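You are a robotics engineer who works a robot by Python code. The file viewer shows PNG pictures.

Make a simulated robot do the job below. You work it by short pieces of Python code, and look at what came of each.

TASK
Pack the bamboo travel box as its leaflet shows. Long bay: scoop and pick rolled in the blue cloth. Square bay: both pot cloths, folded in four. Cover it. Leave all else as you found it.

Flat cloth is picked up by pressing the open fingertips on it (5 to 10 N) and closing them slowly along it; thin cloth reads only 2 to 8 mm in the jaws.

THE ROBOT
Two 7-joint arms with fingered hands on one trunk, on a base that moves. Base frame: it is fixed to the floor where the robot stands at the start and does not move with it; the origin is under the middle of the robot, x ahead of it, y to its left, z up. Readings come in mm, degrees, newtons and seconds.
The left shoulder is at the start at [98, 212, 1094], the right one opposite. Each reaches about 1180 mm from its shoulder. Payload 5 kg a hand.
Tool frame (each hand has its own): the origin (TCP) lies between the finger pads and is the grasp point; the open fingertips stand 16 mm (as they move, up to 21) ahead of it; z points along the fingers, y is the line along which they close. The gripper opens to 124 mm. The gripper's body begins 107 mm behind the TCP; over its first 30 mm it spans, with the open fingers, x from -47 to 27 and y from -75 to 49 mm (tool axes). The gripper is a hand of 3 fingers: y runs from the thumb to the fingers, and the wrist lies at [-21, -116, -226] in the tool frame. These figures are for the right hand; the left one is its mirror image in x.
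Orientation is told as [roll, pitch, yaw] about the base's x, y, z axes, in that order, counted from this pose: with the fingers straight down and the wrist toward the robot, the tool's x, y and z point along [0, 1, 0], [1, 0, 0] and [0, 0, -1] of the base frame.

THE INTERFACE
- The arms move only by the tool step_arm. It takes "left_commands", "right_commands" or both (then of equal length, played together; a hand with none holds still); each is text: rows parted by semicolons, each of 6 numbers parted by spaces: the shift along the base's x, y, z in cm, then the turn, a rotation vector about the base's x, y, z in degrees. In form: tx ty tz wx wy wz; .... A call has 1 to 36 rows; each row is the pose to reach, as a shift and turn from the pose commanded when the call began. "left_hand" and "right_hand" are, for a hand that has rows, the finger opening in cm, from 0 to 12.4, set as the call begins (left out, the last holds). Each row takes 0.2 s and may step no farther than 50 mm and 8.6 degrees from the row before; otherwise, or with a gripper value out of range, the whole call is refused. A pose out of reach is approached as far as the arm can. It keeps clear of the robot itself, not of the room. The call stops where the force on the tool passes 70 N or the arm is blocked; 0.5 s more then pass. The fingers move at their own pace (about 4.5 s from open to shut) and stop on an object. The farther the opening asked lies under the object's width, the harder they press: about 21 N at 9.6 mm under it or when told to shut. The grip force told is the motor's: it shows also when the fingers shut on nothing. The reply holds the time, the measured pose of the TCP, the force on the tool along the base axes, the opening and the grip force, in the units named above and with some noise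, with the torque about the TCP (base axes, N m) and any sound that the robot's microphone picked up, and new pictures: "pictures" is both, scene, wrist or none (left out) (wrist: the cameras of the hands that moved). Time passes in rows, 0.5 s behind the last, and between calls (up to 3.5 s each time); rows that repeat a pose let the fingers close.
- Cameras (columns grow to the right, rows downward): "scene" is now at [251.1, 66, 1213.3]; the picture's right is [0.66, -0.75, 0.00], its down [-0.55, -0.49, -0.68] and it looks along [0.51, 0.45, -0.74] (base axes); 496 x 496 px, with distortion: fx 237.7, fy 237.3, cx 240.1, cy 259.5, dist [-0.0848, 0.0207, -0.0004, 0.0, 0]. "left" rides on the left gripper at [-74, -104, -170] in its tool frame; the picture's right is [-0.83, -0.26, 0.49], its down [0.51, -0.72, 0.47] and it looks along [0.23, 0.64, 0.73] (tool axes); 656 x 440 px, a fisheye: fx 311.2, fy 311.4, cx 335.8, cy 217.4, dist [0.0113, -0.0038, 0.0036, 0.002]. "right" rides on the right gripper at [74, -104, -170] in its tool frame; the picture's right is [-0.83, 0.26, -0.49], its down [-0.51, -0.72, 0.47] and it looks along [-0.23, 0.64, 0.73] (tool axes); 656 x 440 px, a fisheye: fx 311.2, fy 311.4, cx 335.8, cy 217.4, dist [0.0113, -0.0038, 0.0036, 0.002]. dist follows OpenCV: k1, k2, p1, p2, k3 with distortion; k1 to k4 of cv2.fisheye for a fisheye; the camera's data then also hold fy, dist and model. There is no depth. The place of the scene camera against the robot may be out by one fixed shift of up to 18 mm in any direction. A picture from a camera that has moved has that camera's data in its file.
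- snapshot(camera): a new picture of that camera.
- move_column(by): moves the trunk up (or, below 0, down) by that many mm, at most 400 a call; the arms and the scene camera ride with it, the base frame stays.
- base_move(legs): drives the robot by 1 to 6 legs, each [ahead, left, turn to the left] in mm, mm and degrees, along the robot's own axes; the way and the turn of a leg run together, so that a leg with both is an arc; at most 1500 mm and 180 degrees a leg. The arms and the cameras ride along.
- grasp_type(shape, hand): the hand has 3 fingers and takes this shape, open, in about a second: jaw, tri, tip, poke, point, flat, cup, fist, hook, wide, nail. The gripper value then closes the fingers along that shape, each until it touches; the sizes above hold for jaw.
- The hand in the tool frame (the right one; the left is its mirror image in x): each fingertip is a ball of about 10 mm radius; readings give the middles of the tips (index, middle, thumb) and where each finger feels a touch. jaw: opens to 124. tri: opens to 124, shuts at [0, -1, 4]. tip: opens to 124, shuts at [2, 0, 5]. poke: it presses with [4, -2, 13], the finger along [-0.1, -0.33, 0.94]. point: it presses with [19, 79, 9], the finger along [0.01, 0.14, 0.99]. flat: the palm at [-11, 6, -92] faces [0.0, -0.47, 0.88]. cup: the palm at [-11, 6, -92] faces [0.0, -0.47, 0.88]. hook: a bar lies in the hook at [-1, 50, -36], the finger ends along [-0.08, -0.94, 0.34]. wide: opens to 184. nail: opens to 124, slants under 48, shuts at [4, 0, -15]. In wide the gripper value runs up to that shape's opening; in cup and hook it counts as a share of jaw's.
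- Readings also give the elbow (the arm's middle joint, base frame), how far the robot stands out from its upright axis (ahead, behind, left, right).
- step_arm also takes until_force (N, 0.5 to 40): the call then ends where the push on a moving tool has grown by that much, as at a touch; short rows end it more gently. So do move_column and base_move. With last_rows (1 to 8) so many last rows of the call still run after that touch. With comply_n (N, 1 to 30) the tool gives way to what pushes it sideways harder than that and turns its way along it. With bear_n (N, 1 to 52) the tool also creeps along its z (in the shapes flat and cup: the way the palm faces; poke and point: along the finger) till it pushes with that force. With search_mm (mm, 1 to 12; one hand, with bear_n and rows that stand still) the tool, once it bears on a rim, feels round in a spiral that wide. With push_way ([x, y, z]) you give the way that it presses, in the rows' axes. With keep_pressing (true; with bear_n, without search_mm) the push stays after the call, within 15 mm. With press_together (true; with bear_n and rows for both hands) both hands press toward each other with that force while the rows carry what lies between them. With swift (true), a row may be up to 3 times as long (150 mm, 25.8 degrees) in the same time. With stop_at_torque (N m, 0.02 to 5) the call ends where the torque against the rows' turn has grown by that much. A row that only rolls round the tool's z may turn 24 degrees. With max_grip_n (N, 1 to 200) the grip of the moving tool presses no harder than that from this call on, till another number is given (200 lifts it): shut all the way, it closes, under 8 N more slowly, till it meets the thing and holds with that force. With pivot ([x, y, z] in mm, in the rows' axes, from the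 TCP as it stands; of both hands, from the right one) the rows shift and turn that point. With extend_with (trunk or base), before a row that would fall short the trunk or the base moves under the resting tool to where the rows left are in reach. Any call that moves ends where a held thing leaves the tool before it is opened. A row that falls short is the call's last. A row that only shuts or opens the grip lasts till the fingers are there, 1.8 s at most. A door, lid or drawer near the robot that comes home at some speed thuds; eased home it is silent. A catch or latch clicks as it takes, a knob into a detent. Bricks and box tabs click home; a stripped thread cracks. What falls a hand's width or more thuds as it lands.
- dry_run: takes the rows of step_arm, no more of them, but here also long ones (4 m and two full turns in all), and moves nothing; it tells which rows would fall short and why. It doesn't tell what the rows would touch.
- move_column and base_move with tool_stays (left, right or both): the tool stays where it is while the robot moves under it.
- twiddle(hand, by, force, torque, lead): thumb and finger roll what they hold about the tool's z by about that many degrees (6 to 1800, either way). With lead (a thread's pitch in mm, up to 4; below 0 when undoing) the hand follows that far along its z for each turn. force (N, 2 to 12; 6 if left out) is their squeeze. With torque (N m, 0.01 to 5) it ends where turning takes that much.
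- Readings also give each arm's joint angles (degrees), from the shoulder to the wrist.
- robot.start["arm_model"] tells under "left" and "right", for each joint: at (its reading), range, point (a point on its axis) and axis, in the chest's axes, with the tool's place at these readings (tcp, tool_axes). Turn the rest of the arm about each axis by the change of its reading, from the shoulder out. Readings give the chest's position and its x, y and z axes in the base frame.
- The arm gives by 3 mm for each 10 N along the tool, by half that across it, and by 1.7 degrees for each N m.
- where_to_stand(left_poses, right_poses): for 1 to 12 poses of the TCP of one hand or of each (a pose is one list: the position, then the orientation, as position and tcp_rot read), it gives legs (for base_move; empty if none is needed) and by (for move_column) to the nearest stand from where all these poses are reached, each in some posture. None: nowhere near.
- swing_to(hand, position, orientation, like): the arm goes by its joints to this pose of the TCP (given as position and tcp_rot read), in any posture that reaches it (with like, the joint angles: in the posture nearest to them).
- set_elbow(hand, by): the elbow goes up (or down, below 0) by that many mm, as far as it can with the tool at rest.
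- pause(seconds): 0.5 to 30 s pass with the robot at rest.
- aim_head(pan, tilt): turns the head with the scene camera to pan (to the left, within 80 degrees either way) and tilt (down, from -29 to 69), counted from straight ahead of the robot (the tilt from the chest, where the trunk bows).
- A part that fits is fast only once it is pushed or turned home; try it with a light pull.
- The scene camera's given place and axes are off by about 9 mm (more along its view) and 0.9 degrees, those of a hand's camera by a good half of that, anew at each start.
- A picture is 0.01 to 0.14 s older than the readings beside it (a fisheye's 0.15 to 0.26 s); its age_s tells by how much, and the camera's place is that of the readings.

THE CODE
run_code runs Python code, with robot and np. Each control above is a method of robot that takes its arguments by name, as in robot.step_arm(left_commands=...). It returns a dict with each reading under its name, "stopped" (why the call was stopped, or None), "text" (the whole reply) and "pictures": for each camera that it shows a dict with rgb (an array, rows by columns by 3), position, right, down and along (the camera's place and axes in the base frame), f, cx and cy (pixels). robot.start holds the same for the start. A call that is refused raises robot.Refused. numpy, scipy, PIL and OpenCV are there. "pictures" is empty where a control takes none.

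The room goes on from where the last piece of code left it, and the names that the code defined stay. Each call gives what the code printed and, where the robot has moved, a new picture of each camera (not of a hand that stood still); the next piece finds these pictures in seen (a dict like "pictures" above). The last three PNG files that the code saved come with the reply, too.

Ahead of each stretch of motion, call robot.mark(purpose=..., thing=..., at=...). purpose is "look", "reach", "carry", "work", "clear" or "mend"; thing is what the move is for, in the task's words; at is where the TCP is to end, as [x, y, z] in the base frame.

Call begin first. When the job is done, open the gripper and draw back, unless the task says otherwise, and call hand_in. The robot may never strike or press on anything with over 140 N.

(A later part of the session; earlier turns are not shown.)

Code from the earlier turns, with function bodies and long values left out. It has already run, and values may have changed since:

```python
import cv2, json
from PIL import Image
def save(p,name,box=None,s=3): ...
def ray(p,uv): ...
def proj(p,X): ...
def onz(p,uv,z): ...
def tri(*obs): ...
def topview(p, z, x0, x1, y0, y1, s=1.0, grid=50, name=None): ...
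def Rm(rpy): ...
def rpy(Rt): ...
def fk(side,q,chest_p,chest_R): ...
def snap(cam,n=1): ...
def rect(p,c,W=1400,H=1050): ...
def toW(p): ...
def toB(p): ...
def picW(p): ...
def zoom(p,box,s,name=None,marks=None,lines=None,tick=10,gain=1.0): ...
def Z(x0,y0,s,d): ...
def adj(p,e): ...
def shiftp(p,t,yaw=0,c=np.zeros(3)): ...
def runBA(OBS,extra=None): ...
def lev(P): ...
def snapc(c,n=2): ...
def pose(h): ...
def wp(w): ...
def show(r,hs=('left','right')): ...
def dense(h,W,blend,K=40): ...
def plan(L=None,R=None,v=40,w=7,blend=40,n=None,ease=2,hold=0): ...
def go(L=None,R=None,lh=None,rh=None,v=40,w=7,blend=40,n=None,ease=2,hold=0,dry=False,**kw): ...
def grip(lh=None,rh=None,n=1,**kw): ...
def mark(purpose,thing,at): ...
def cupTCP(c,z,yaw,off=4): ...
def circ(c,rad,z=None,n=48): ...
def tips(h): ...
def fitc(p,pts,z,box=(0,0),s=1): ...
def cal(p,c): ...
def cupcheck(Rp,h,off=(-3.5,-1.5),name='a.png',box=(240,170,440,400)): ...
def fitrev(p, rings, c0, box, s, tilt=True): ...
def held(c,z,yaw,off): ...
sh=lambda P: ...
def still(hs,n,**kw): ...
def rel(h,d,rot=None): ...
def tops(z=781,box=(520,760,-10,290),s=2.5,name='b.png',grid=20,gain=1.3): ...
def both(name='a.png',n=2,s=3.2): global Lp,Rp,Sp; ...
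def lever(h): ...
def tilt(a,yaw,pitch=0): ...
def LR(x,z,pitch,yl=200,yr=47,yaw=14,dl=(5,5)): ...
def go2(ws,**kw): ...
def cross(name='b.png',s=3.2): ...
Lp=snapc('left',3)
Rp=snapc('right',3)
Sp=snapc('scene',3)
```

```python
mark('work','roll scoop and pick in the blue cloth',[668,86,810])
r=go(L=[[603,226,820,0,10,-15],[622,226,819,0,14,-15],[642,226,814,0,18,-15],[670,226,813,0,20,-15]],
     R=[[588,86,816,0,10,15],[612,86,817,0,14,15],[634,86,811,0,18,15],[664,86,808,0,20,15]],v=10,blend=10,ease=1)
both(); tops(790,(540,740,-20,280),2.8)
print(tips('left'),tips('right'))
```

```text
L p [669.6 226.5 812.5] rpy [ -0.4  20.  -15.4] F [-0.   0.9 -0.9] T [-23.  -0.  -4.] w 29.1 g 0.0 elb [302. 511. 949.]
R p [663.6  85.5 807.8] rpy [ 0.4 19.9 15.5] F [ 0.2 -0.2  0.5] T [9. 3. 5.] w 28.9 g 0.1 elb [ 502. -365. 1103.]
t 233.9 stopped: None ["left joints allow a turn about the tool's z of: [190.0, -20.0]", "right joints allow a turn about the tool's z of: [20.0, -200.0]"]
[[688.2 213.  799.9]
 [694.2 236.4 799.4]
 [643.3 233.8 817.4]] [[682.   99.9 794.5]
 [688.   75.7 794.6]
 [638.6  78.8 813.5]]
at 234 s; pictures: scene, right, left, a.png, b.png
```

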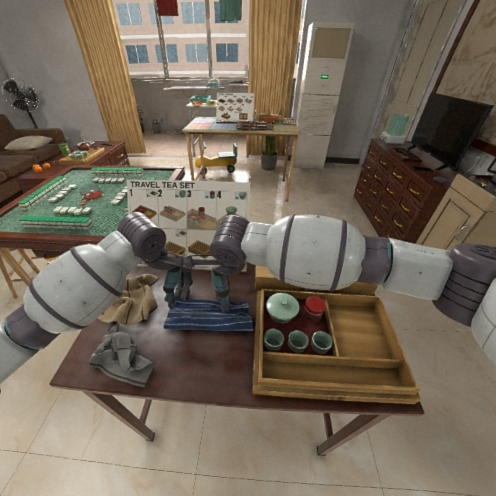

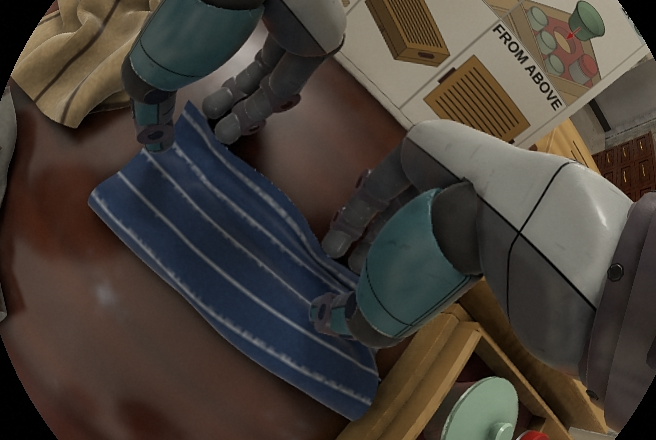

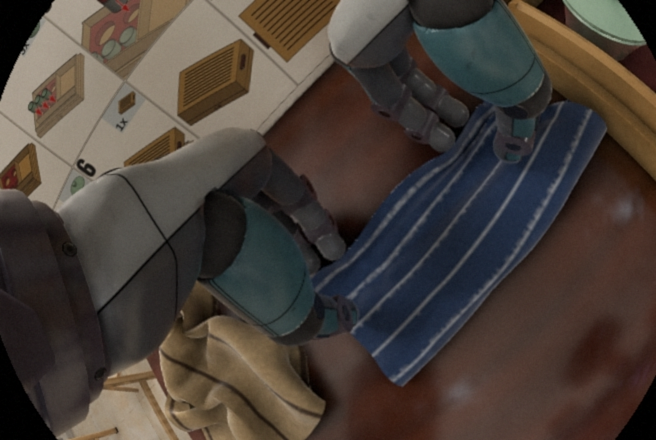

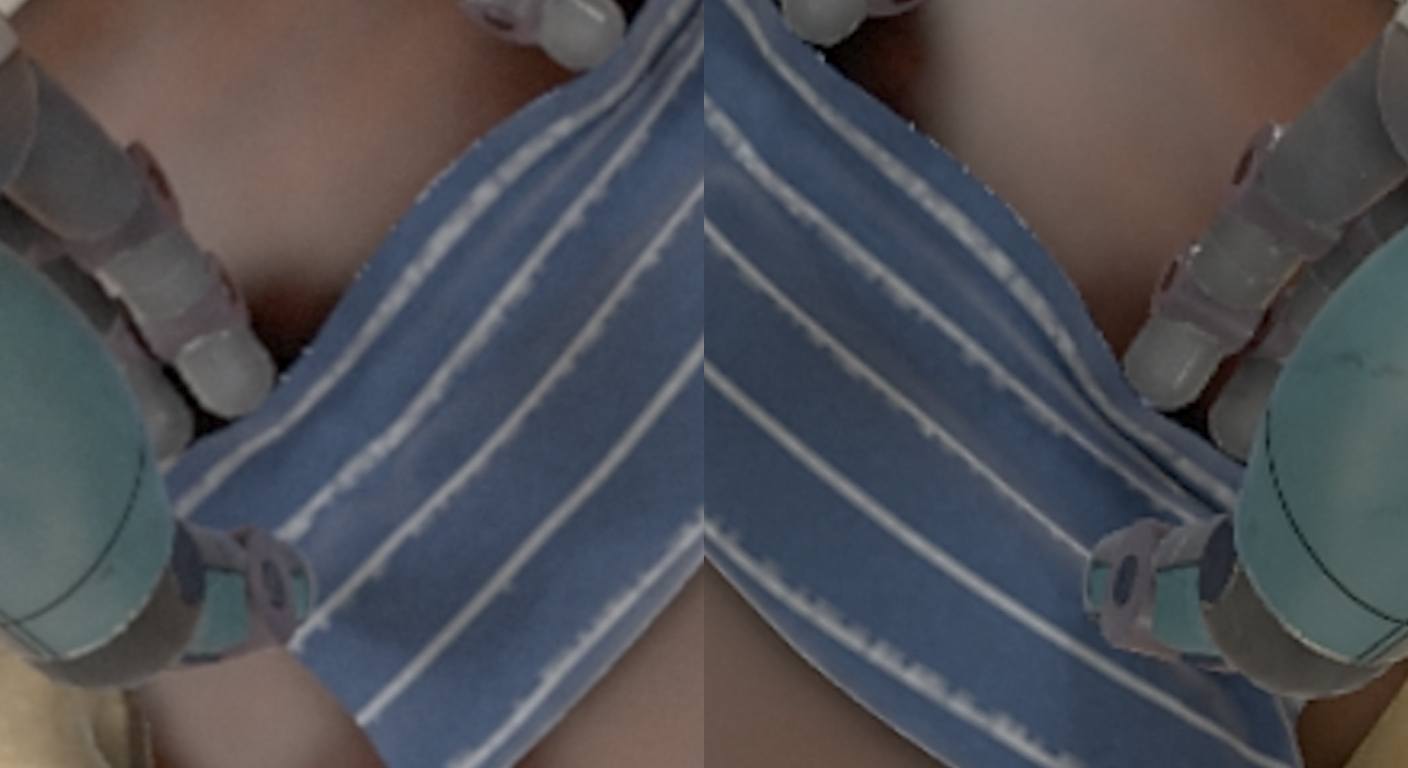

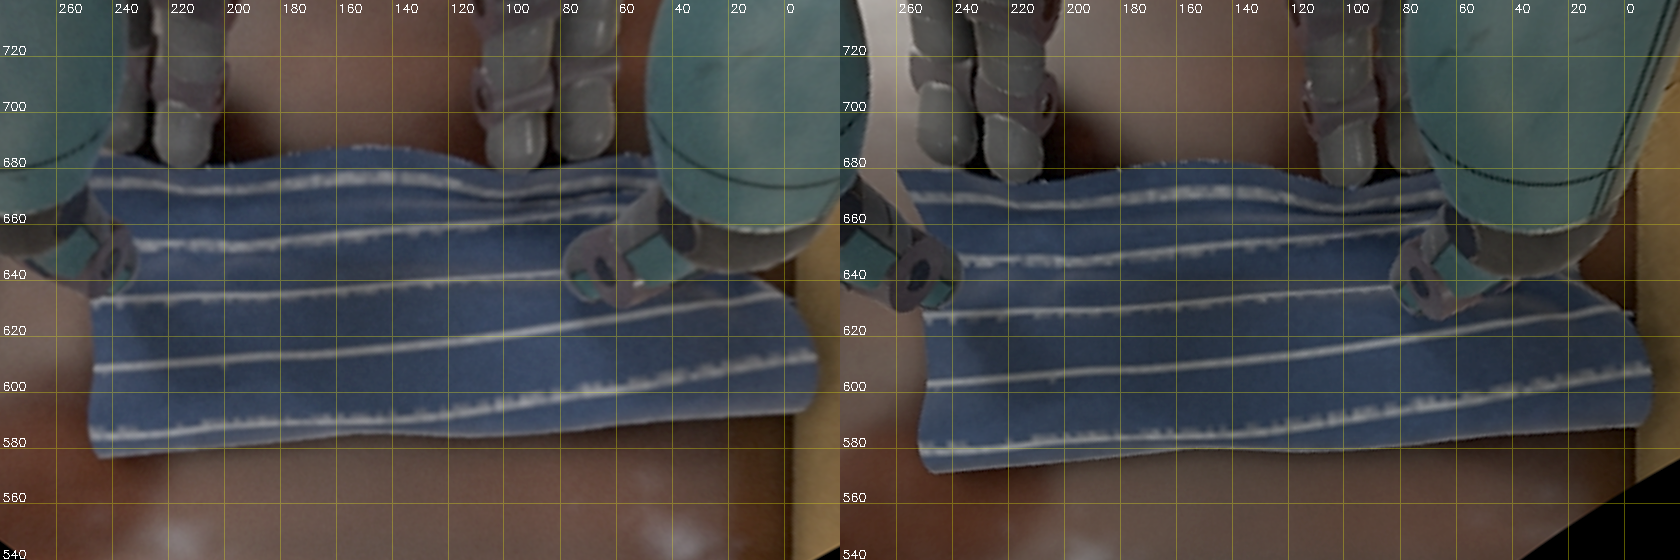

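```python
mark('reach','the blue roll',[608,128,830])
r=go(L=[[660,245,865,0,14,-14],[540,335,935,0,0,-12]],R=[[660,90,848,0,14,12],[608,128,836,0,0,4]],v=[18,26],ease=1.5,rh=78,lh=50)
both(); tops(790,(540,740,-20,280),2.8)
print(tips('left'),tips('right'),r['right_fingertips'],r['left_fingertips'])
```

```text
L p [540.4 334.7 934.9] rpy [  0.5   0.1 -11.8] F [0.6 0.4 0.2] T [-7. 12. -6.] w 48.0 g 0.1 elb [ 102.  668. 1101.]
R p [608.  128.  835.4] rpy [-0.1 -0.2  3.9] F [ 0.  -0.4 -0.1] T [ 7. -1.  3.] w 75.6 g 0.1 elb [ 506. -343. 1090.]
t 236.7 stopped: None ["left joints allow a turn about the tool's z of: [220.0, -60.0]", "right joints allow a turn about the tool's z of: [80.0, -250.0]"]
[[572.  320.  929.4]
 [577.8 343.4 929.7]
 [506.3 341.6 931.5]] [[655.  140.6 830.3]
 [657.8 114.6 830.5]
 [558.1 123.9 831.1]] [[9.4, 47.7, 5.3], [-16.7, 48.7, 5.1], [-0.7, -50.1, 4.1]] [[-7.9, 34.0, 5.4], [16.2, 34.9, 5.3], [-0.2, -34.8, 3.5]]
at 237 s; pictures: scene, right, left, a.png, b.png
```

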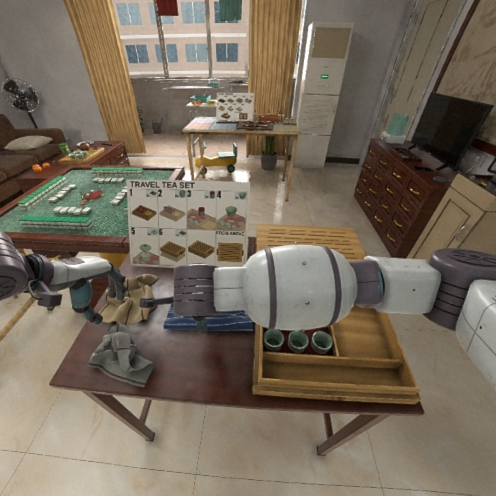

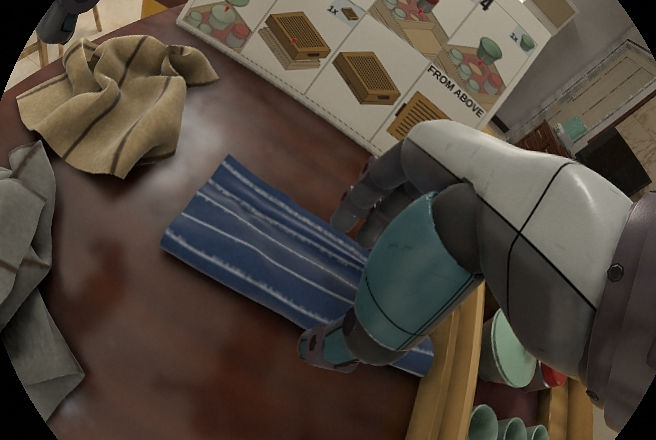

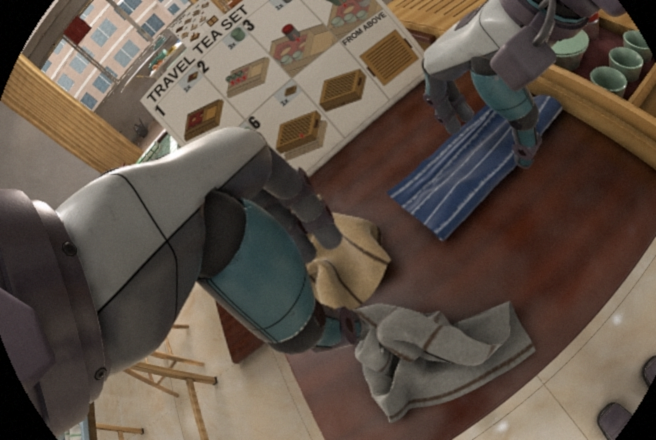

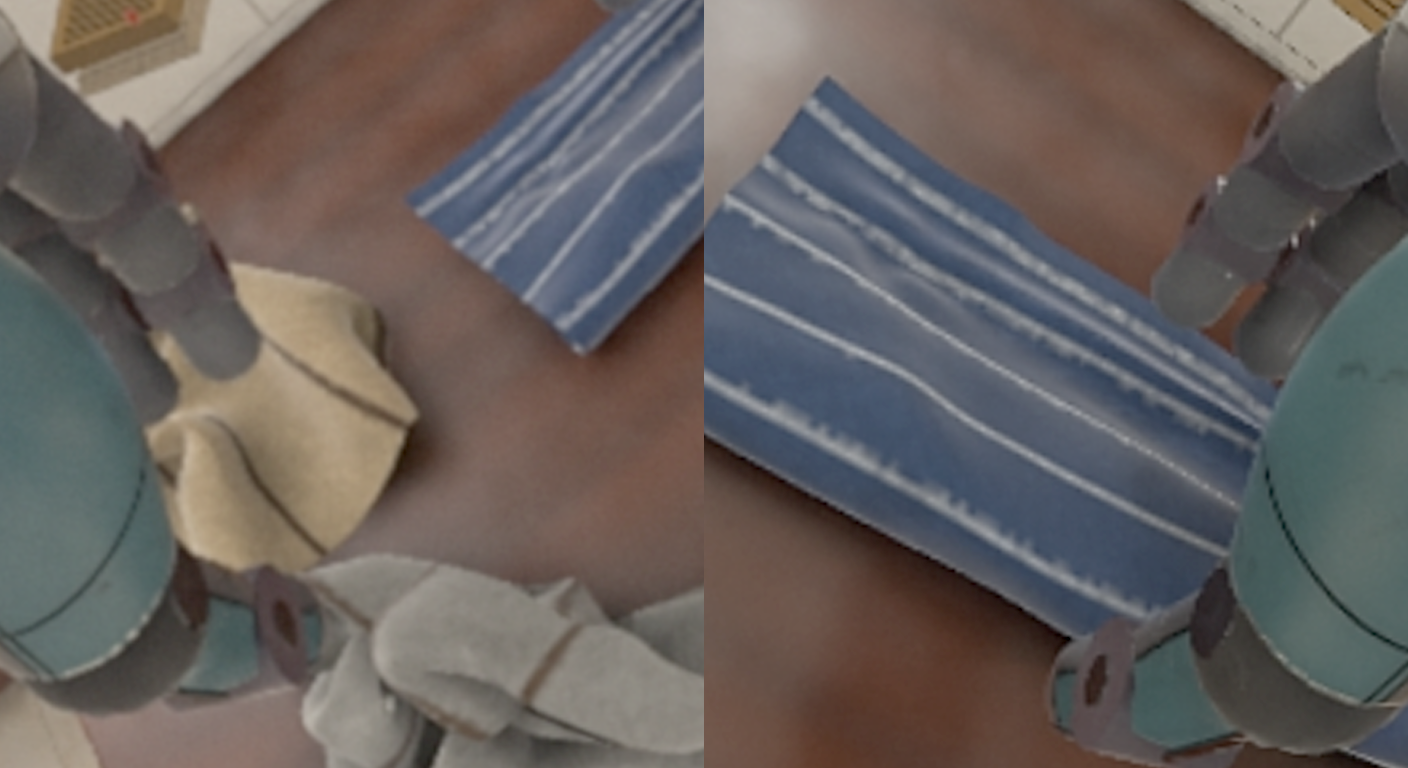

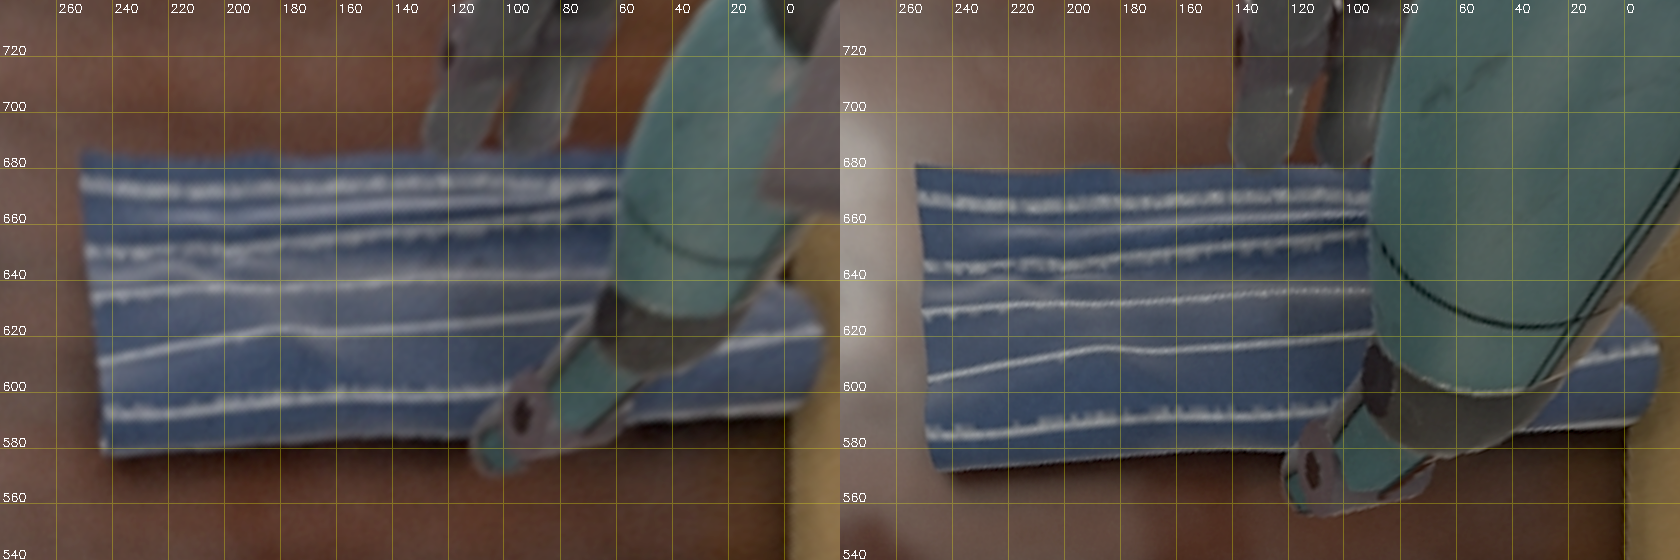

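```python
mark('reach','the blue roll',[608,127,799])
r=go(R=[[608,127,798.5,0,-0.5,4]],n=6,ease=1.5)
r=grip(rh=0,n=1,max_grip_n=9)
r=still(['right'],3)
both(); tops(790,(540,740,-20,280),2.8)
print(tips('right'))
```

```text
R p [607.9 127.4 798.8] rpy [-0.1 -0.2  3.9] F [ 0.   0.  -0.1] T [ 2. -1.  1.] w 75.6 g 0.1 elb [ 499. -342. 1072.]
t 238.4 stopped: None ["right joints allow a turn about the tool's z of: [80.0, -80.0]"]
R p [607.8 127.6 800.2] rpy [-0.  -0.2  3.9] F [ 0.1 -0.2  3.4] T [-2. -2.  0.] w 20.7 g 8.6 elb [ 500. -342. 1072.]
t 241.2 stopped: None ["right joints allow a turn about the tool's z of: [80.0, -80.0]"]
R p [608.3 127.5 801.1] rpy [-0.  -0.2  3.9] F [ 1.  -0.1  5.4] T [-4.  6.  1.] w 18.4 g 4.5 elb [ 500. -343. 1073.]
t 242.0 stopped: None ['right_touch: [-, -, [1.0, -15.8, 11.1]]', "right joints allow a turn about the tool's z of: [80.0, -80.0]"]
[[624.4 138.2 796. ]
 [625.  113.8 796.2]
 [584.8 125.3 796.6]]
at 242 s; pictures: scene, right, a.png, b.png
```

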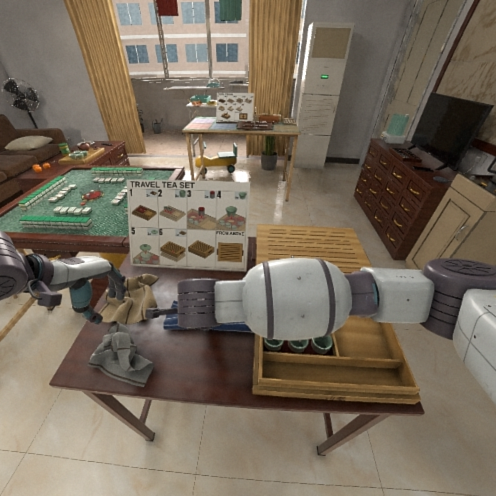

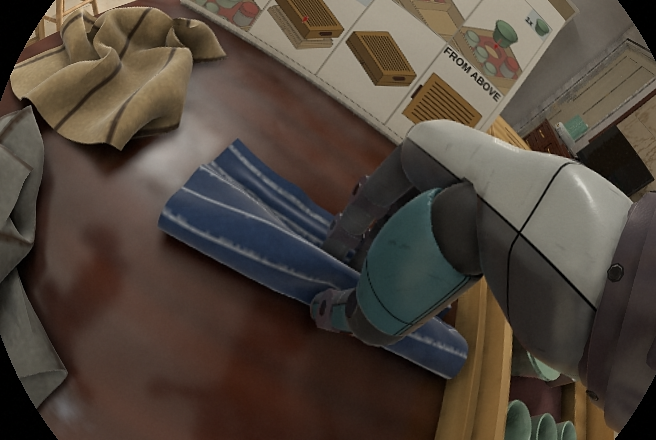

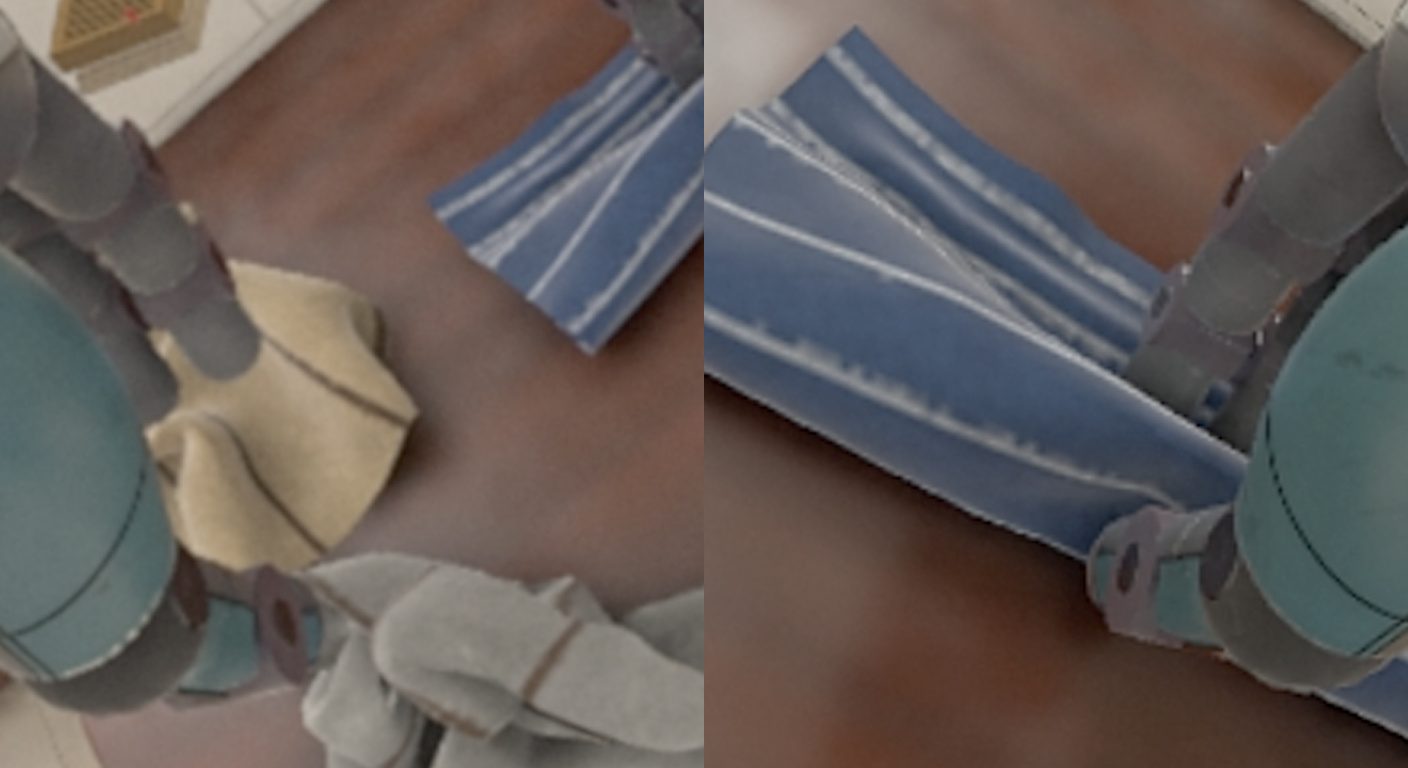

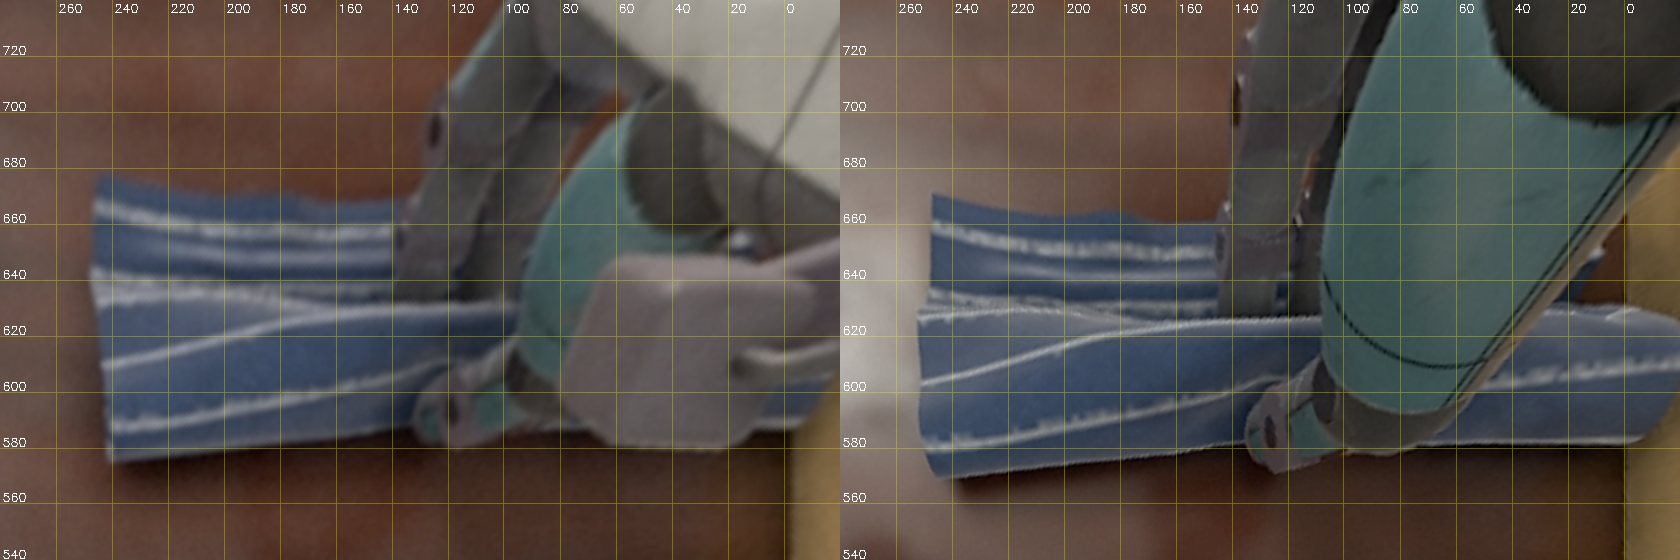

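```python
mark('carry','the blue roll',[604,127,835])
r=go(R=[[604,127.5,835,0,-0.3,4]],n=8,ease=3)
both()
Image.fromarray(np.hstack([zoom(Lp,(370,40,600,260),3.2,gain=1.5,tick=0),zoom(Rp,(130,130,480,400),2.607,gain=1.5,tick=0)[:704]if False else cv2.resize(zoom(Rp,(130,130,490,410),2.5,gain=1.5,tick=0),(905,704))])).save('b.png')
print(tips('right'))
```

```text
R p [604.2 127.  832.7] rpy [-0.1 -0.2  3.9] F [-0.3 -0.   0. ] T [ 1. -4.  1.] w 6.6 g 9.0 elb [ 505. -343. 1088.]
t 244.1 stopped: None ["right joints allow a turn about the tool's z of: [80.0, -250.0]"]
[[611.1 136.9 827.9]
 [611.8 112.1 829.6]
 [593.8 127.4 831.6]]
at 244 s; pictures: scene, right, a.png, b.png
```

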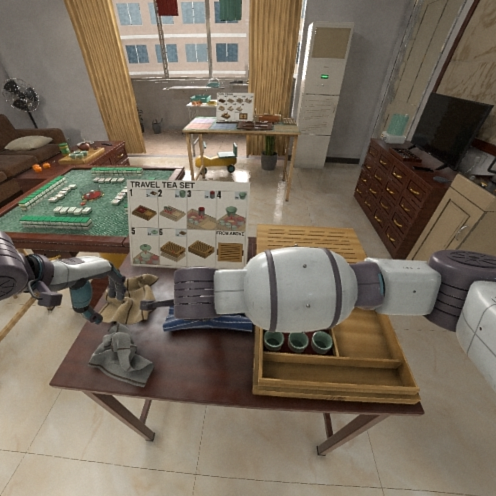

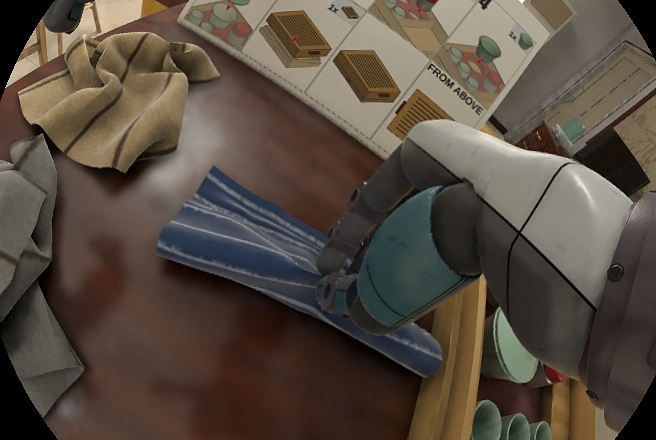

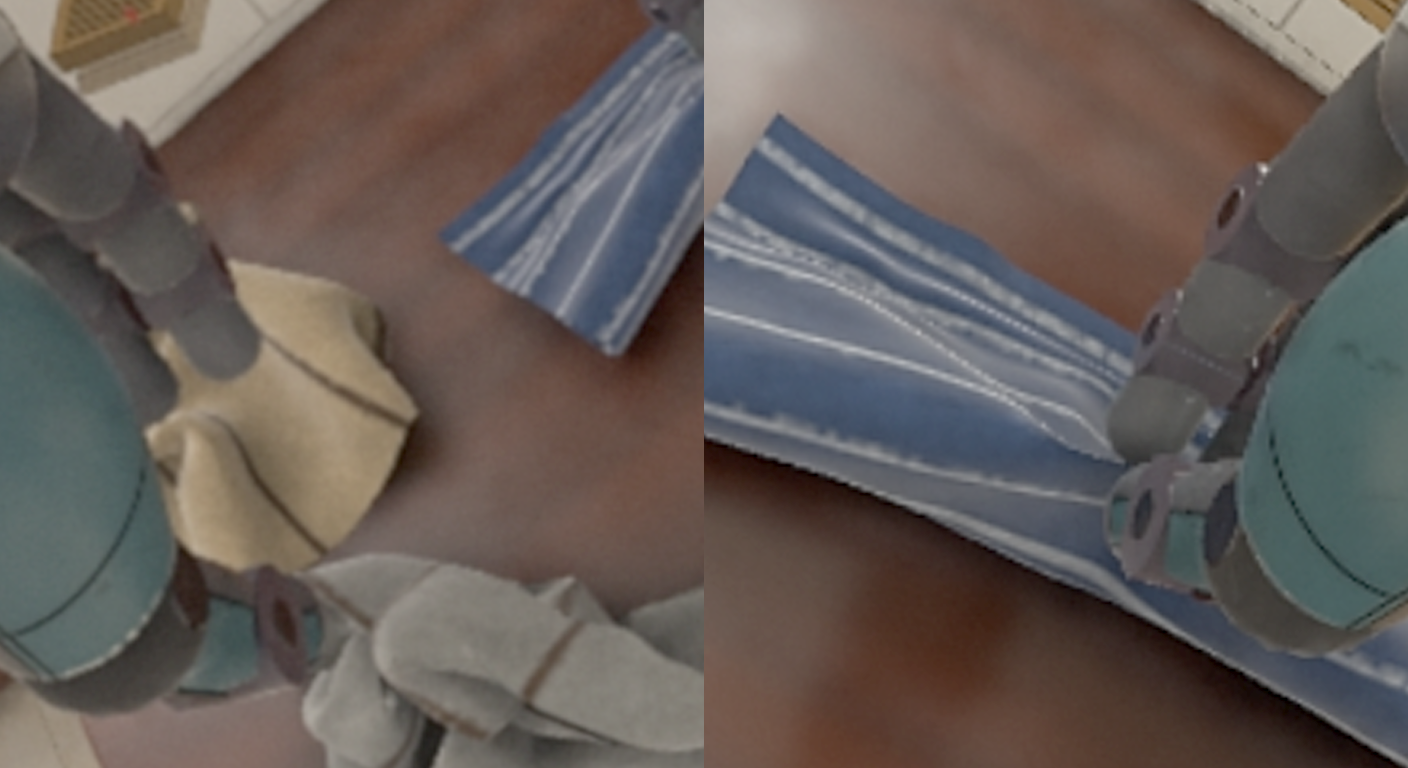

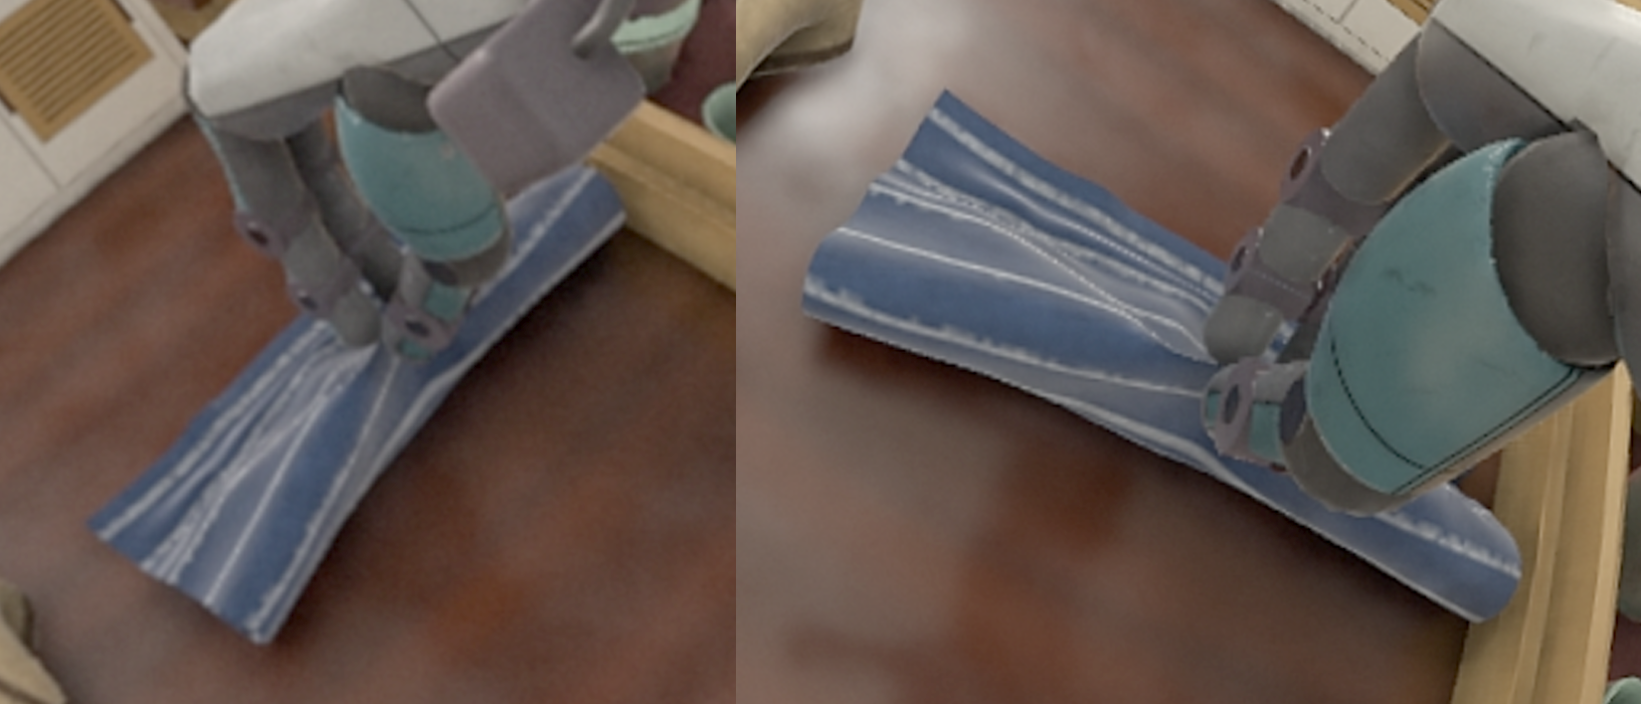

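```python
Lp=snapc('left',4); Rp=snapc('right',4); Sp=snapc('scene',4)
zoom(Lp,(385,140,505,255),8,'a.png',gain=1.6)
zoom(Rp,(145,155,345,335),6,'b.png',gain=1.6)
zoom(Sp,(150,290,270,345),11,'c.png',gain=1.6)
```

```text
at 244 s; pictures: a.png, b.png, c.png
```

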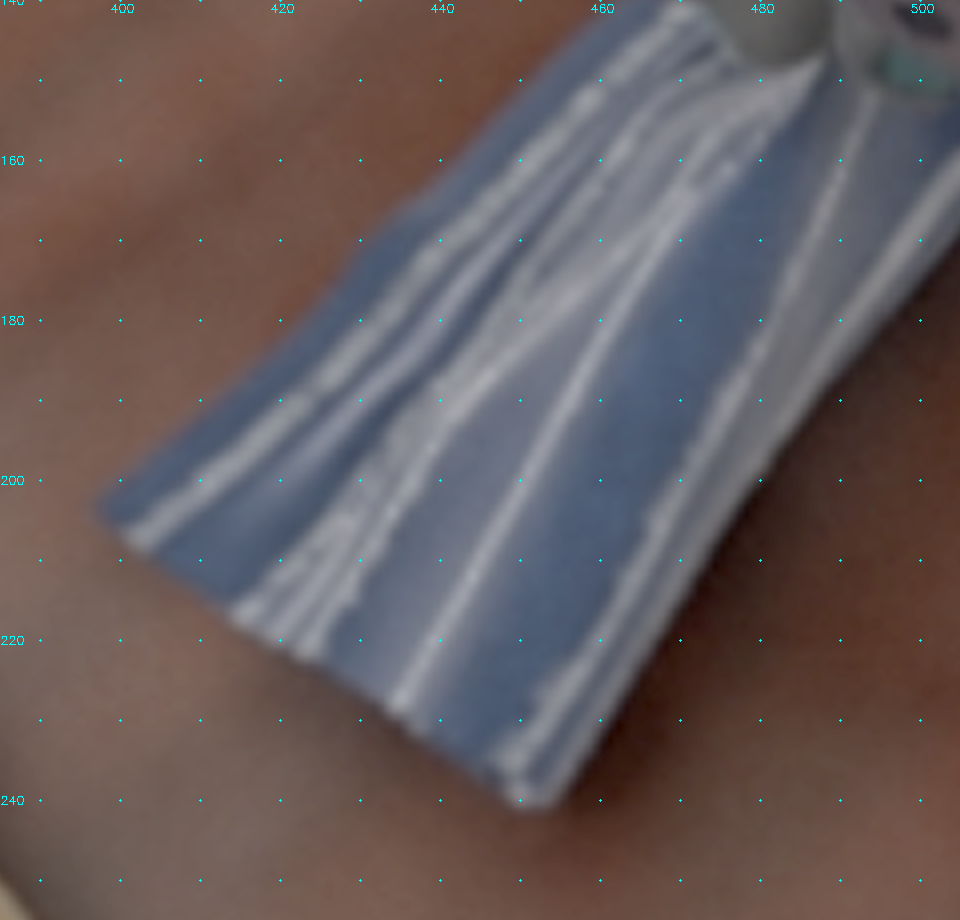

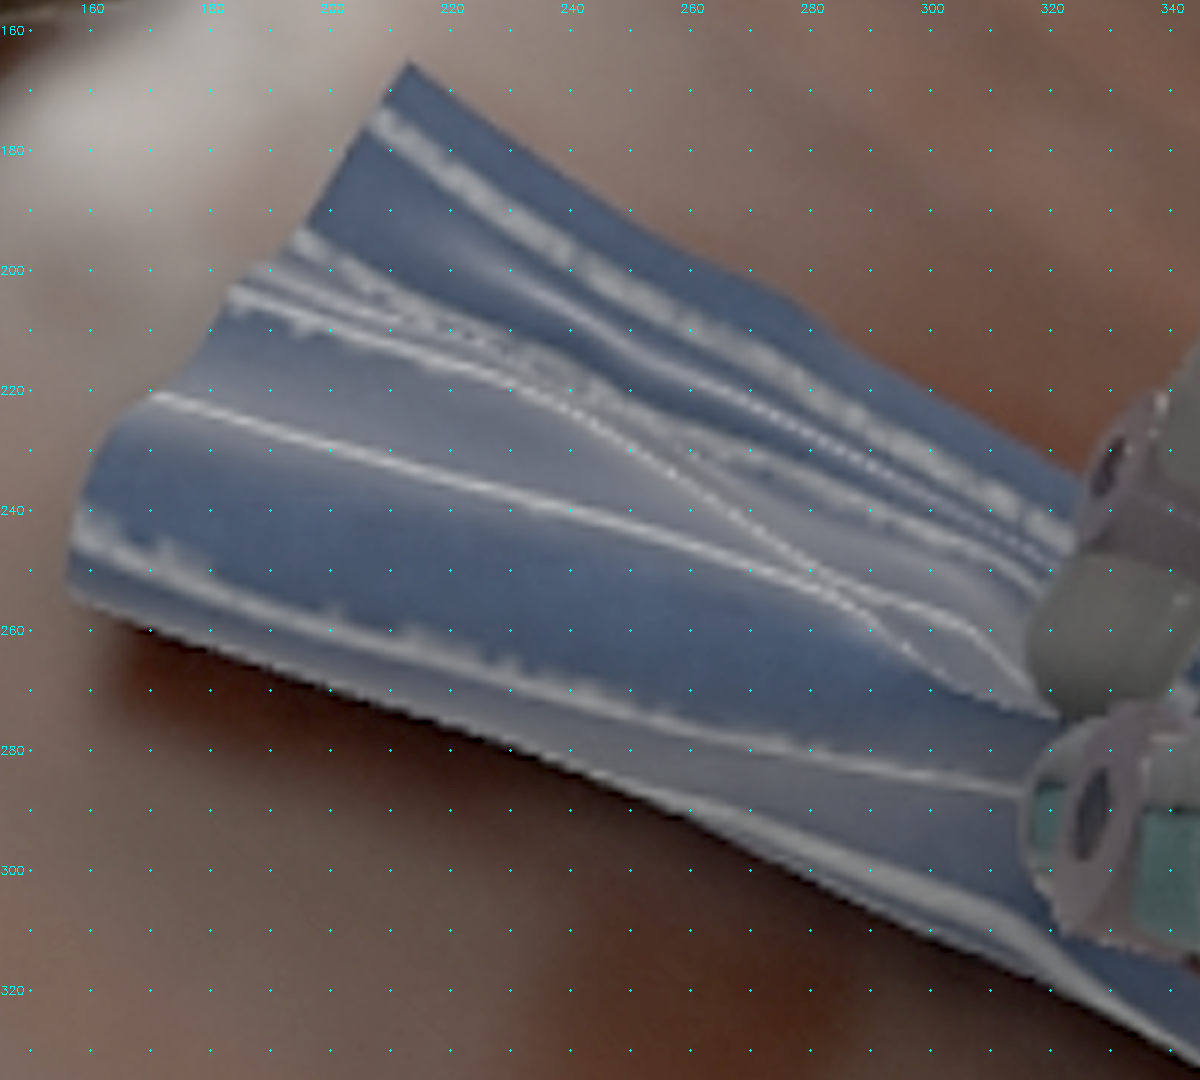

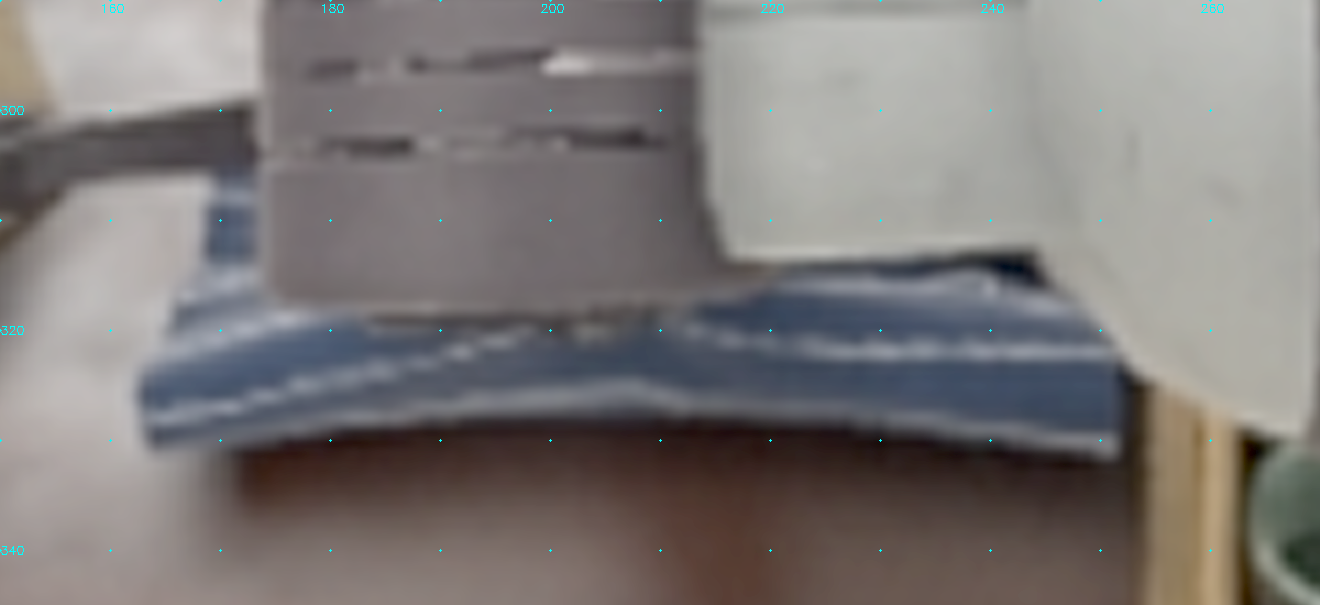

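```python
for nm,a,b in [('corner',(397,203.5),(213,165.5)),('s1',(401.5,208),(207,174)),('s2',(414.5,217.5),(193.5,194.5)),('s3',(423,222),(183,204)),('s4',(434.5,228.5),(170,221)),('s5',(448,236),(157.5,243))]:
    print(nm,tri((Lp,a),(Rp,b)))
print(Lp['position'],Rp['position'],Sp['position'])
print(tri((Sp,(208,325)),(Rp,(312,308))))
print(tri((Sp,(163,328.3)),(Rp,(157.5,243))))
```

```text
corner (array([652. , 252.4, 796.2]), array([2.2, 2.2]))
s1 (array([643.5, 251.9, 793.7]), array([2.6, 2.6]))
s2 (array([619.2, 248.4, 795.2]), array([2.9, 2.9]))
s3 (array([599.7, 246.3, 807.4]), array([2.5, 2.5]))
s4 (array([578.8, 243.1, 816.2]), array([2.5, 2.5]))
s5 (array([559.2, 239. , 821.3]), array([2.4, 2.4]))
[ 419.3  282.6 1106.2] [ 490.   191.4 1003.4] [ 240.5    7.7 1372.4]
(array([595.3, 121.8, 792.8]), array([3.9, 3.9]))
(array([557.4, 234.4, 824.8]), array([3.5, 3.5]))
at 244 s; pictures: none, as the robot has not moved
```

```python
R0,L0,S0=Rp,Lp,Sp
r=go(R=[[598,127,858,0,-0.2,3]],n=6,ease=2,max_grip_n=14)
Lp=snapc('left',4); Rp=snapc('right',4); Sp=snapc('scene',4)
zoom(Lp,(385,70,600,265),5,'a.png',gain=1.6,tick=0)
Image.fromarray(np.vstack([zoom(R0,(140,155,470,400),2.6,gain=1.6,tick=0),zoom(Rp,(140,155,470,400),2.6,gain=1.6,tick=0)])).save('b.png')
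zoom(Sp,(150,290,270,345),11,'c.png',gain=1.6)
```

```text
Traceback (most recent call last):
  File "code13", line 37, in plan
    D={h:dense(h,W,blend) for h,W in (('left',L),('right',R)) if W}
         ~~~~~^^^^^^^^^^^
  File "code13", line 23, in dense
    W=[pose(h)]+[wp(w) for w in W]; n=len(W)-1
       ~~~~^^^
  File "code13", line 10, in pose
    r=ST['r']; return toW(r[h+'_position']), RW.T@Rm(r[h+'_tcp_rot'])
                                                  ~~^^^^^^^^^^^^^^^^^
  File "code6", line 8, in Rm
    def Rm(rpy): return Rot.from_euler('xyz',rpy,degrees=True).as_matrix()@R0
                        ~~~~~~~~~~~~~~~~~~~~~~~~~~~~~~~~~~~~~~~~~~~~~~~~~~^~~
ValueError: matmul: Input operand 1 does not have enough dimensions (has 0, gufunc core with signature (n?,k),(k,m?)->(n?,m?) requires 1)
at 244 s; pictures: none, as the robot has not moved
```

```python
Rprev=R0
R0=np.array([[0,1,0],[1,0,0],[0,0,-1.]])
import types,re
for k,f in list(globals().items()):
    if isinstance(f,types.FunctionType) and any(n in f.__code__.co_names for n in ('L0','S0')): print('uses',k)
print(pose('right')[0],rpy(pose('right')[1]))
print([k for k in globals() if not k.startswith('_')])
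```

```text
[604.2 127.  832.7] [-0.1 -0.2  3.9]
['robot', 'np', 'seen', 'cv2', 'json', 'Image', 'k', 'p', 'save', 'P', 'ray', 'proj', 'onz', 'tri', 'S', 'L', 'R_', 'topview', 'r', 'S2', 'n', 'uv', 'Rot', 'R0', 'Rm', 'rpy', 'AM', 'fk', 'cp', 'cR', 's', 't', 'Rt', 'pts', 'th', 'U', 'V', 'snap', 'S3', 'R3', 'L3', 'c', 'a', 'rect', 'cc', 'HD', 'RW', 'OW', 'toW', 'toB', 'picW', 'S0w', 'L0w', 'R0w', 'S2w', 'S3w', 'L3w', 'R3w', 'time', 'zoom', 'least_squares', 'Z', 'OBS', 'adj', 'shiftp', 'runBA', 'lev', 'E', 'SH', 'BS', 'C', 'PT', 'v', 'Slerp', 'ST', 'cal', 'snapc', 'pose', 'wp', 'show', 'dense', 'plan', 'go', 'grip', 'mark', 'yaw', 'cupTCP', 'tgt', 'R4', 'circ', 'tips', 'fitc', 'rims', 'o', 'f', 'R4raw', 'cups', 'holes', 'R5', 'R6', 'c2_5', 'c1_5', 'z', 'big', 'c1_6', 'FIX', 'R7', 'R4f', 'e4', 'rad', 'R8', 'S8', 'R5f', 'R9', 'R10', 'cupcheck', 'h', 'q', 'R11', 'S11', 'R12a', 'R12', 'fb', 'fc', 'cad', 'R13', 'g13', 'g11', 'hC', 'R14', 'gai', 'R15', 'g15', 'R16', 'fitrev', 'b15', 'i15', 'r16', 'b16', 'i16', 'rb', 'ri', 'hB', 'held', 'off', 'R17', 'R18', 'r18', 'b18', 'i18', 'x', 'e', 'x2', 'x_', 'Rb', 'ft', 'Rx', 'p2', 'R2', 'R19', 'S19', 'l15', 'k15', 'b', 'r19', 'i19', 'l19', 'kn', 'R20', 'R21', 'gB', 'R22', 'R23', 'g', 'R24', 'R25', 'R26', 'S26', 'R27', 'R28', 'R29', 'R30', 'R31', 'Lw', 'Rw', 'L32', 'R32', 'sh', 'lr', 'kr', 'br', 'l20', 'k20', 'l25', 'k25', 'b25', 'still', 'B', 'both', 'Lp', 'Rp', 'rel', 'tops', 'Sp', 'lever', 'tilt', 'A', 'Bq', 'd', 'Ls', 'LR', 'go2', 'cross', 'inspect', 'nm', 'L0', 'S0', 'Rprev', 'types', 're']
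at 244 s; pictures: none, as the robot has not moved
```

```python
r=go(R=[[598,127,858,0,-0.2,3]],n=6,ease=2,max_grip_n=14)
Lp=snapc('left',4); Rp=snapc('right',4); Sp=snapc('scene',4)
zoom(Lp,(385,70,600,265),5,'a.png',gain=1.6,tick=0)
Image.fromarray(np.vstack([zoom(Rprev,(140,155,470,400),2.6,gain=1.6,tick=0),zoom(Rp,(140,155,470,400),2.6,gain=1.6,tick=0)])).save('b.png')
zoom(Sp,(150,290,270,345),11,'c.png',gain=1.6)
```

```text
R p [598.2 127.1 858.1] rpy [ 0.  -0.3  2.9] F [ 0.   0.2 -0.2] T [-1. -2.  0.] w 0.0 g 14.3 elb [ 509. -342. 1099.]
t 245.6 stopped: None ["right joints allow a turn about the tool's z of: [80.0, -250.0]"]
at 246 s; pictures: scene, right, a.png, b.png, c.png
```

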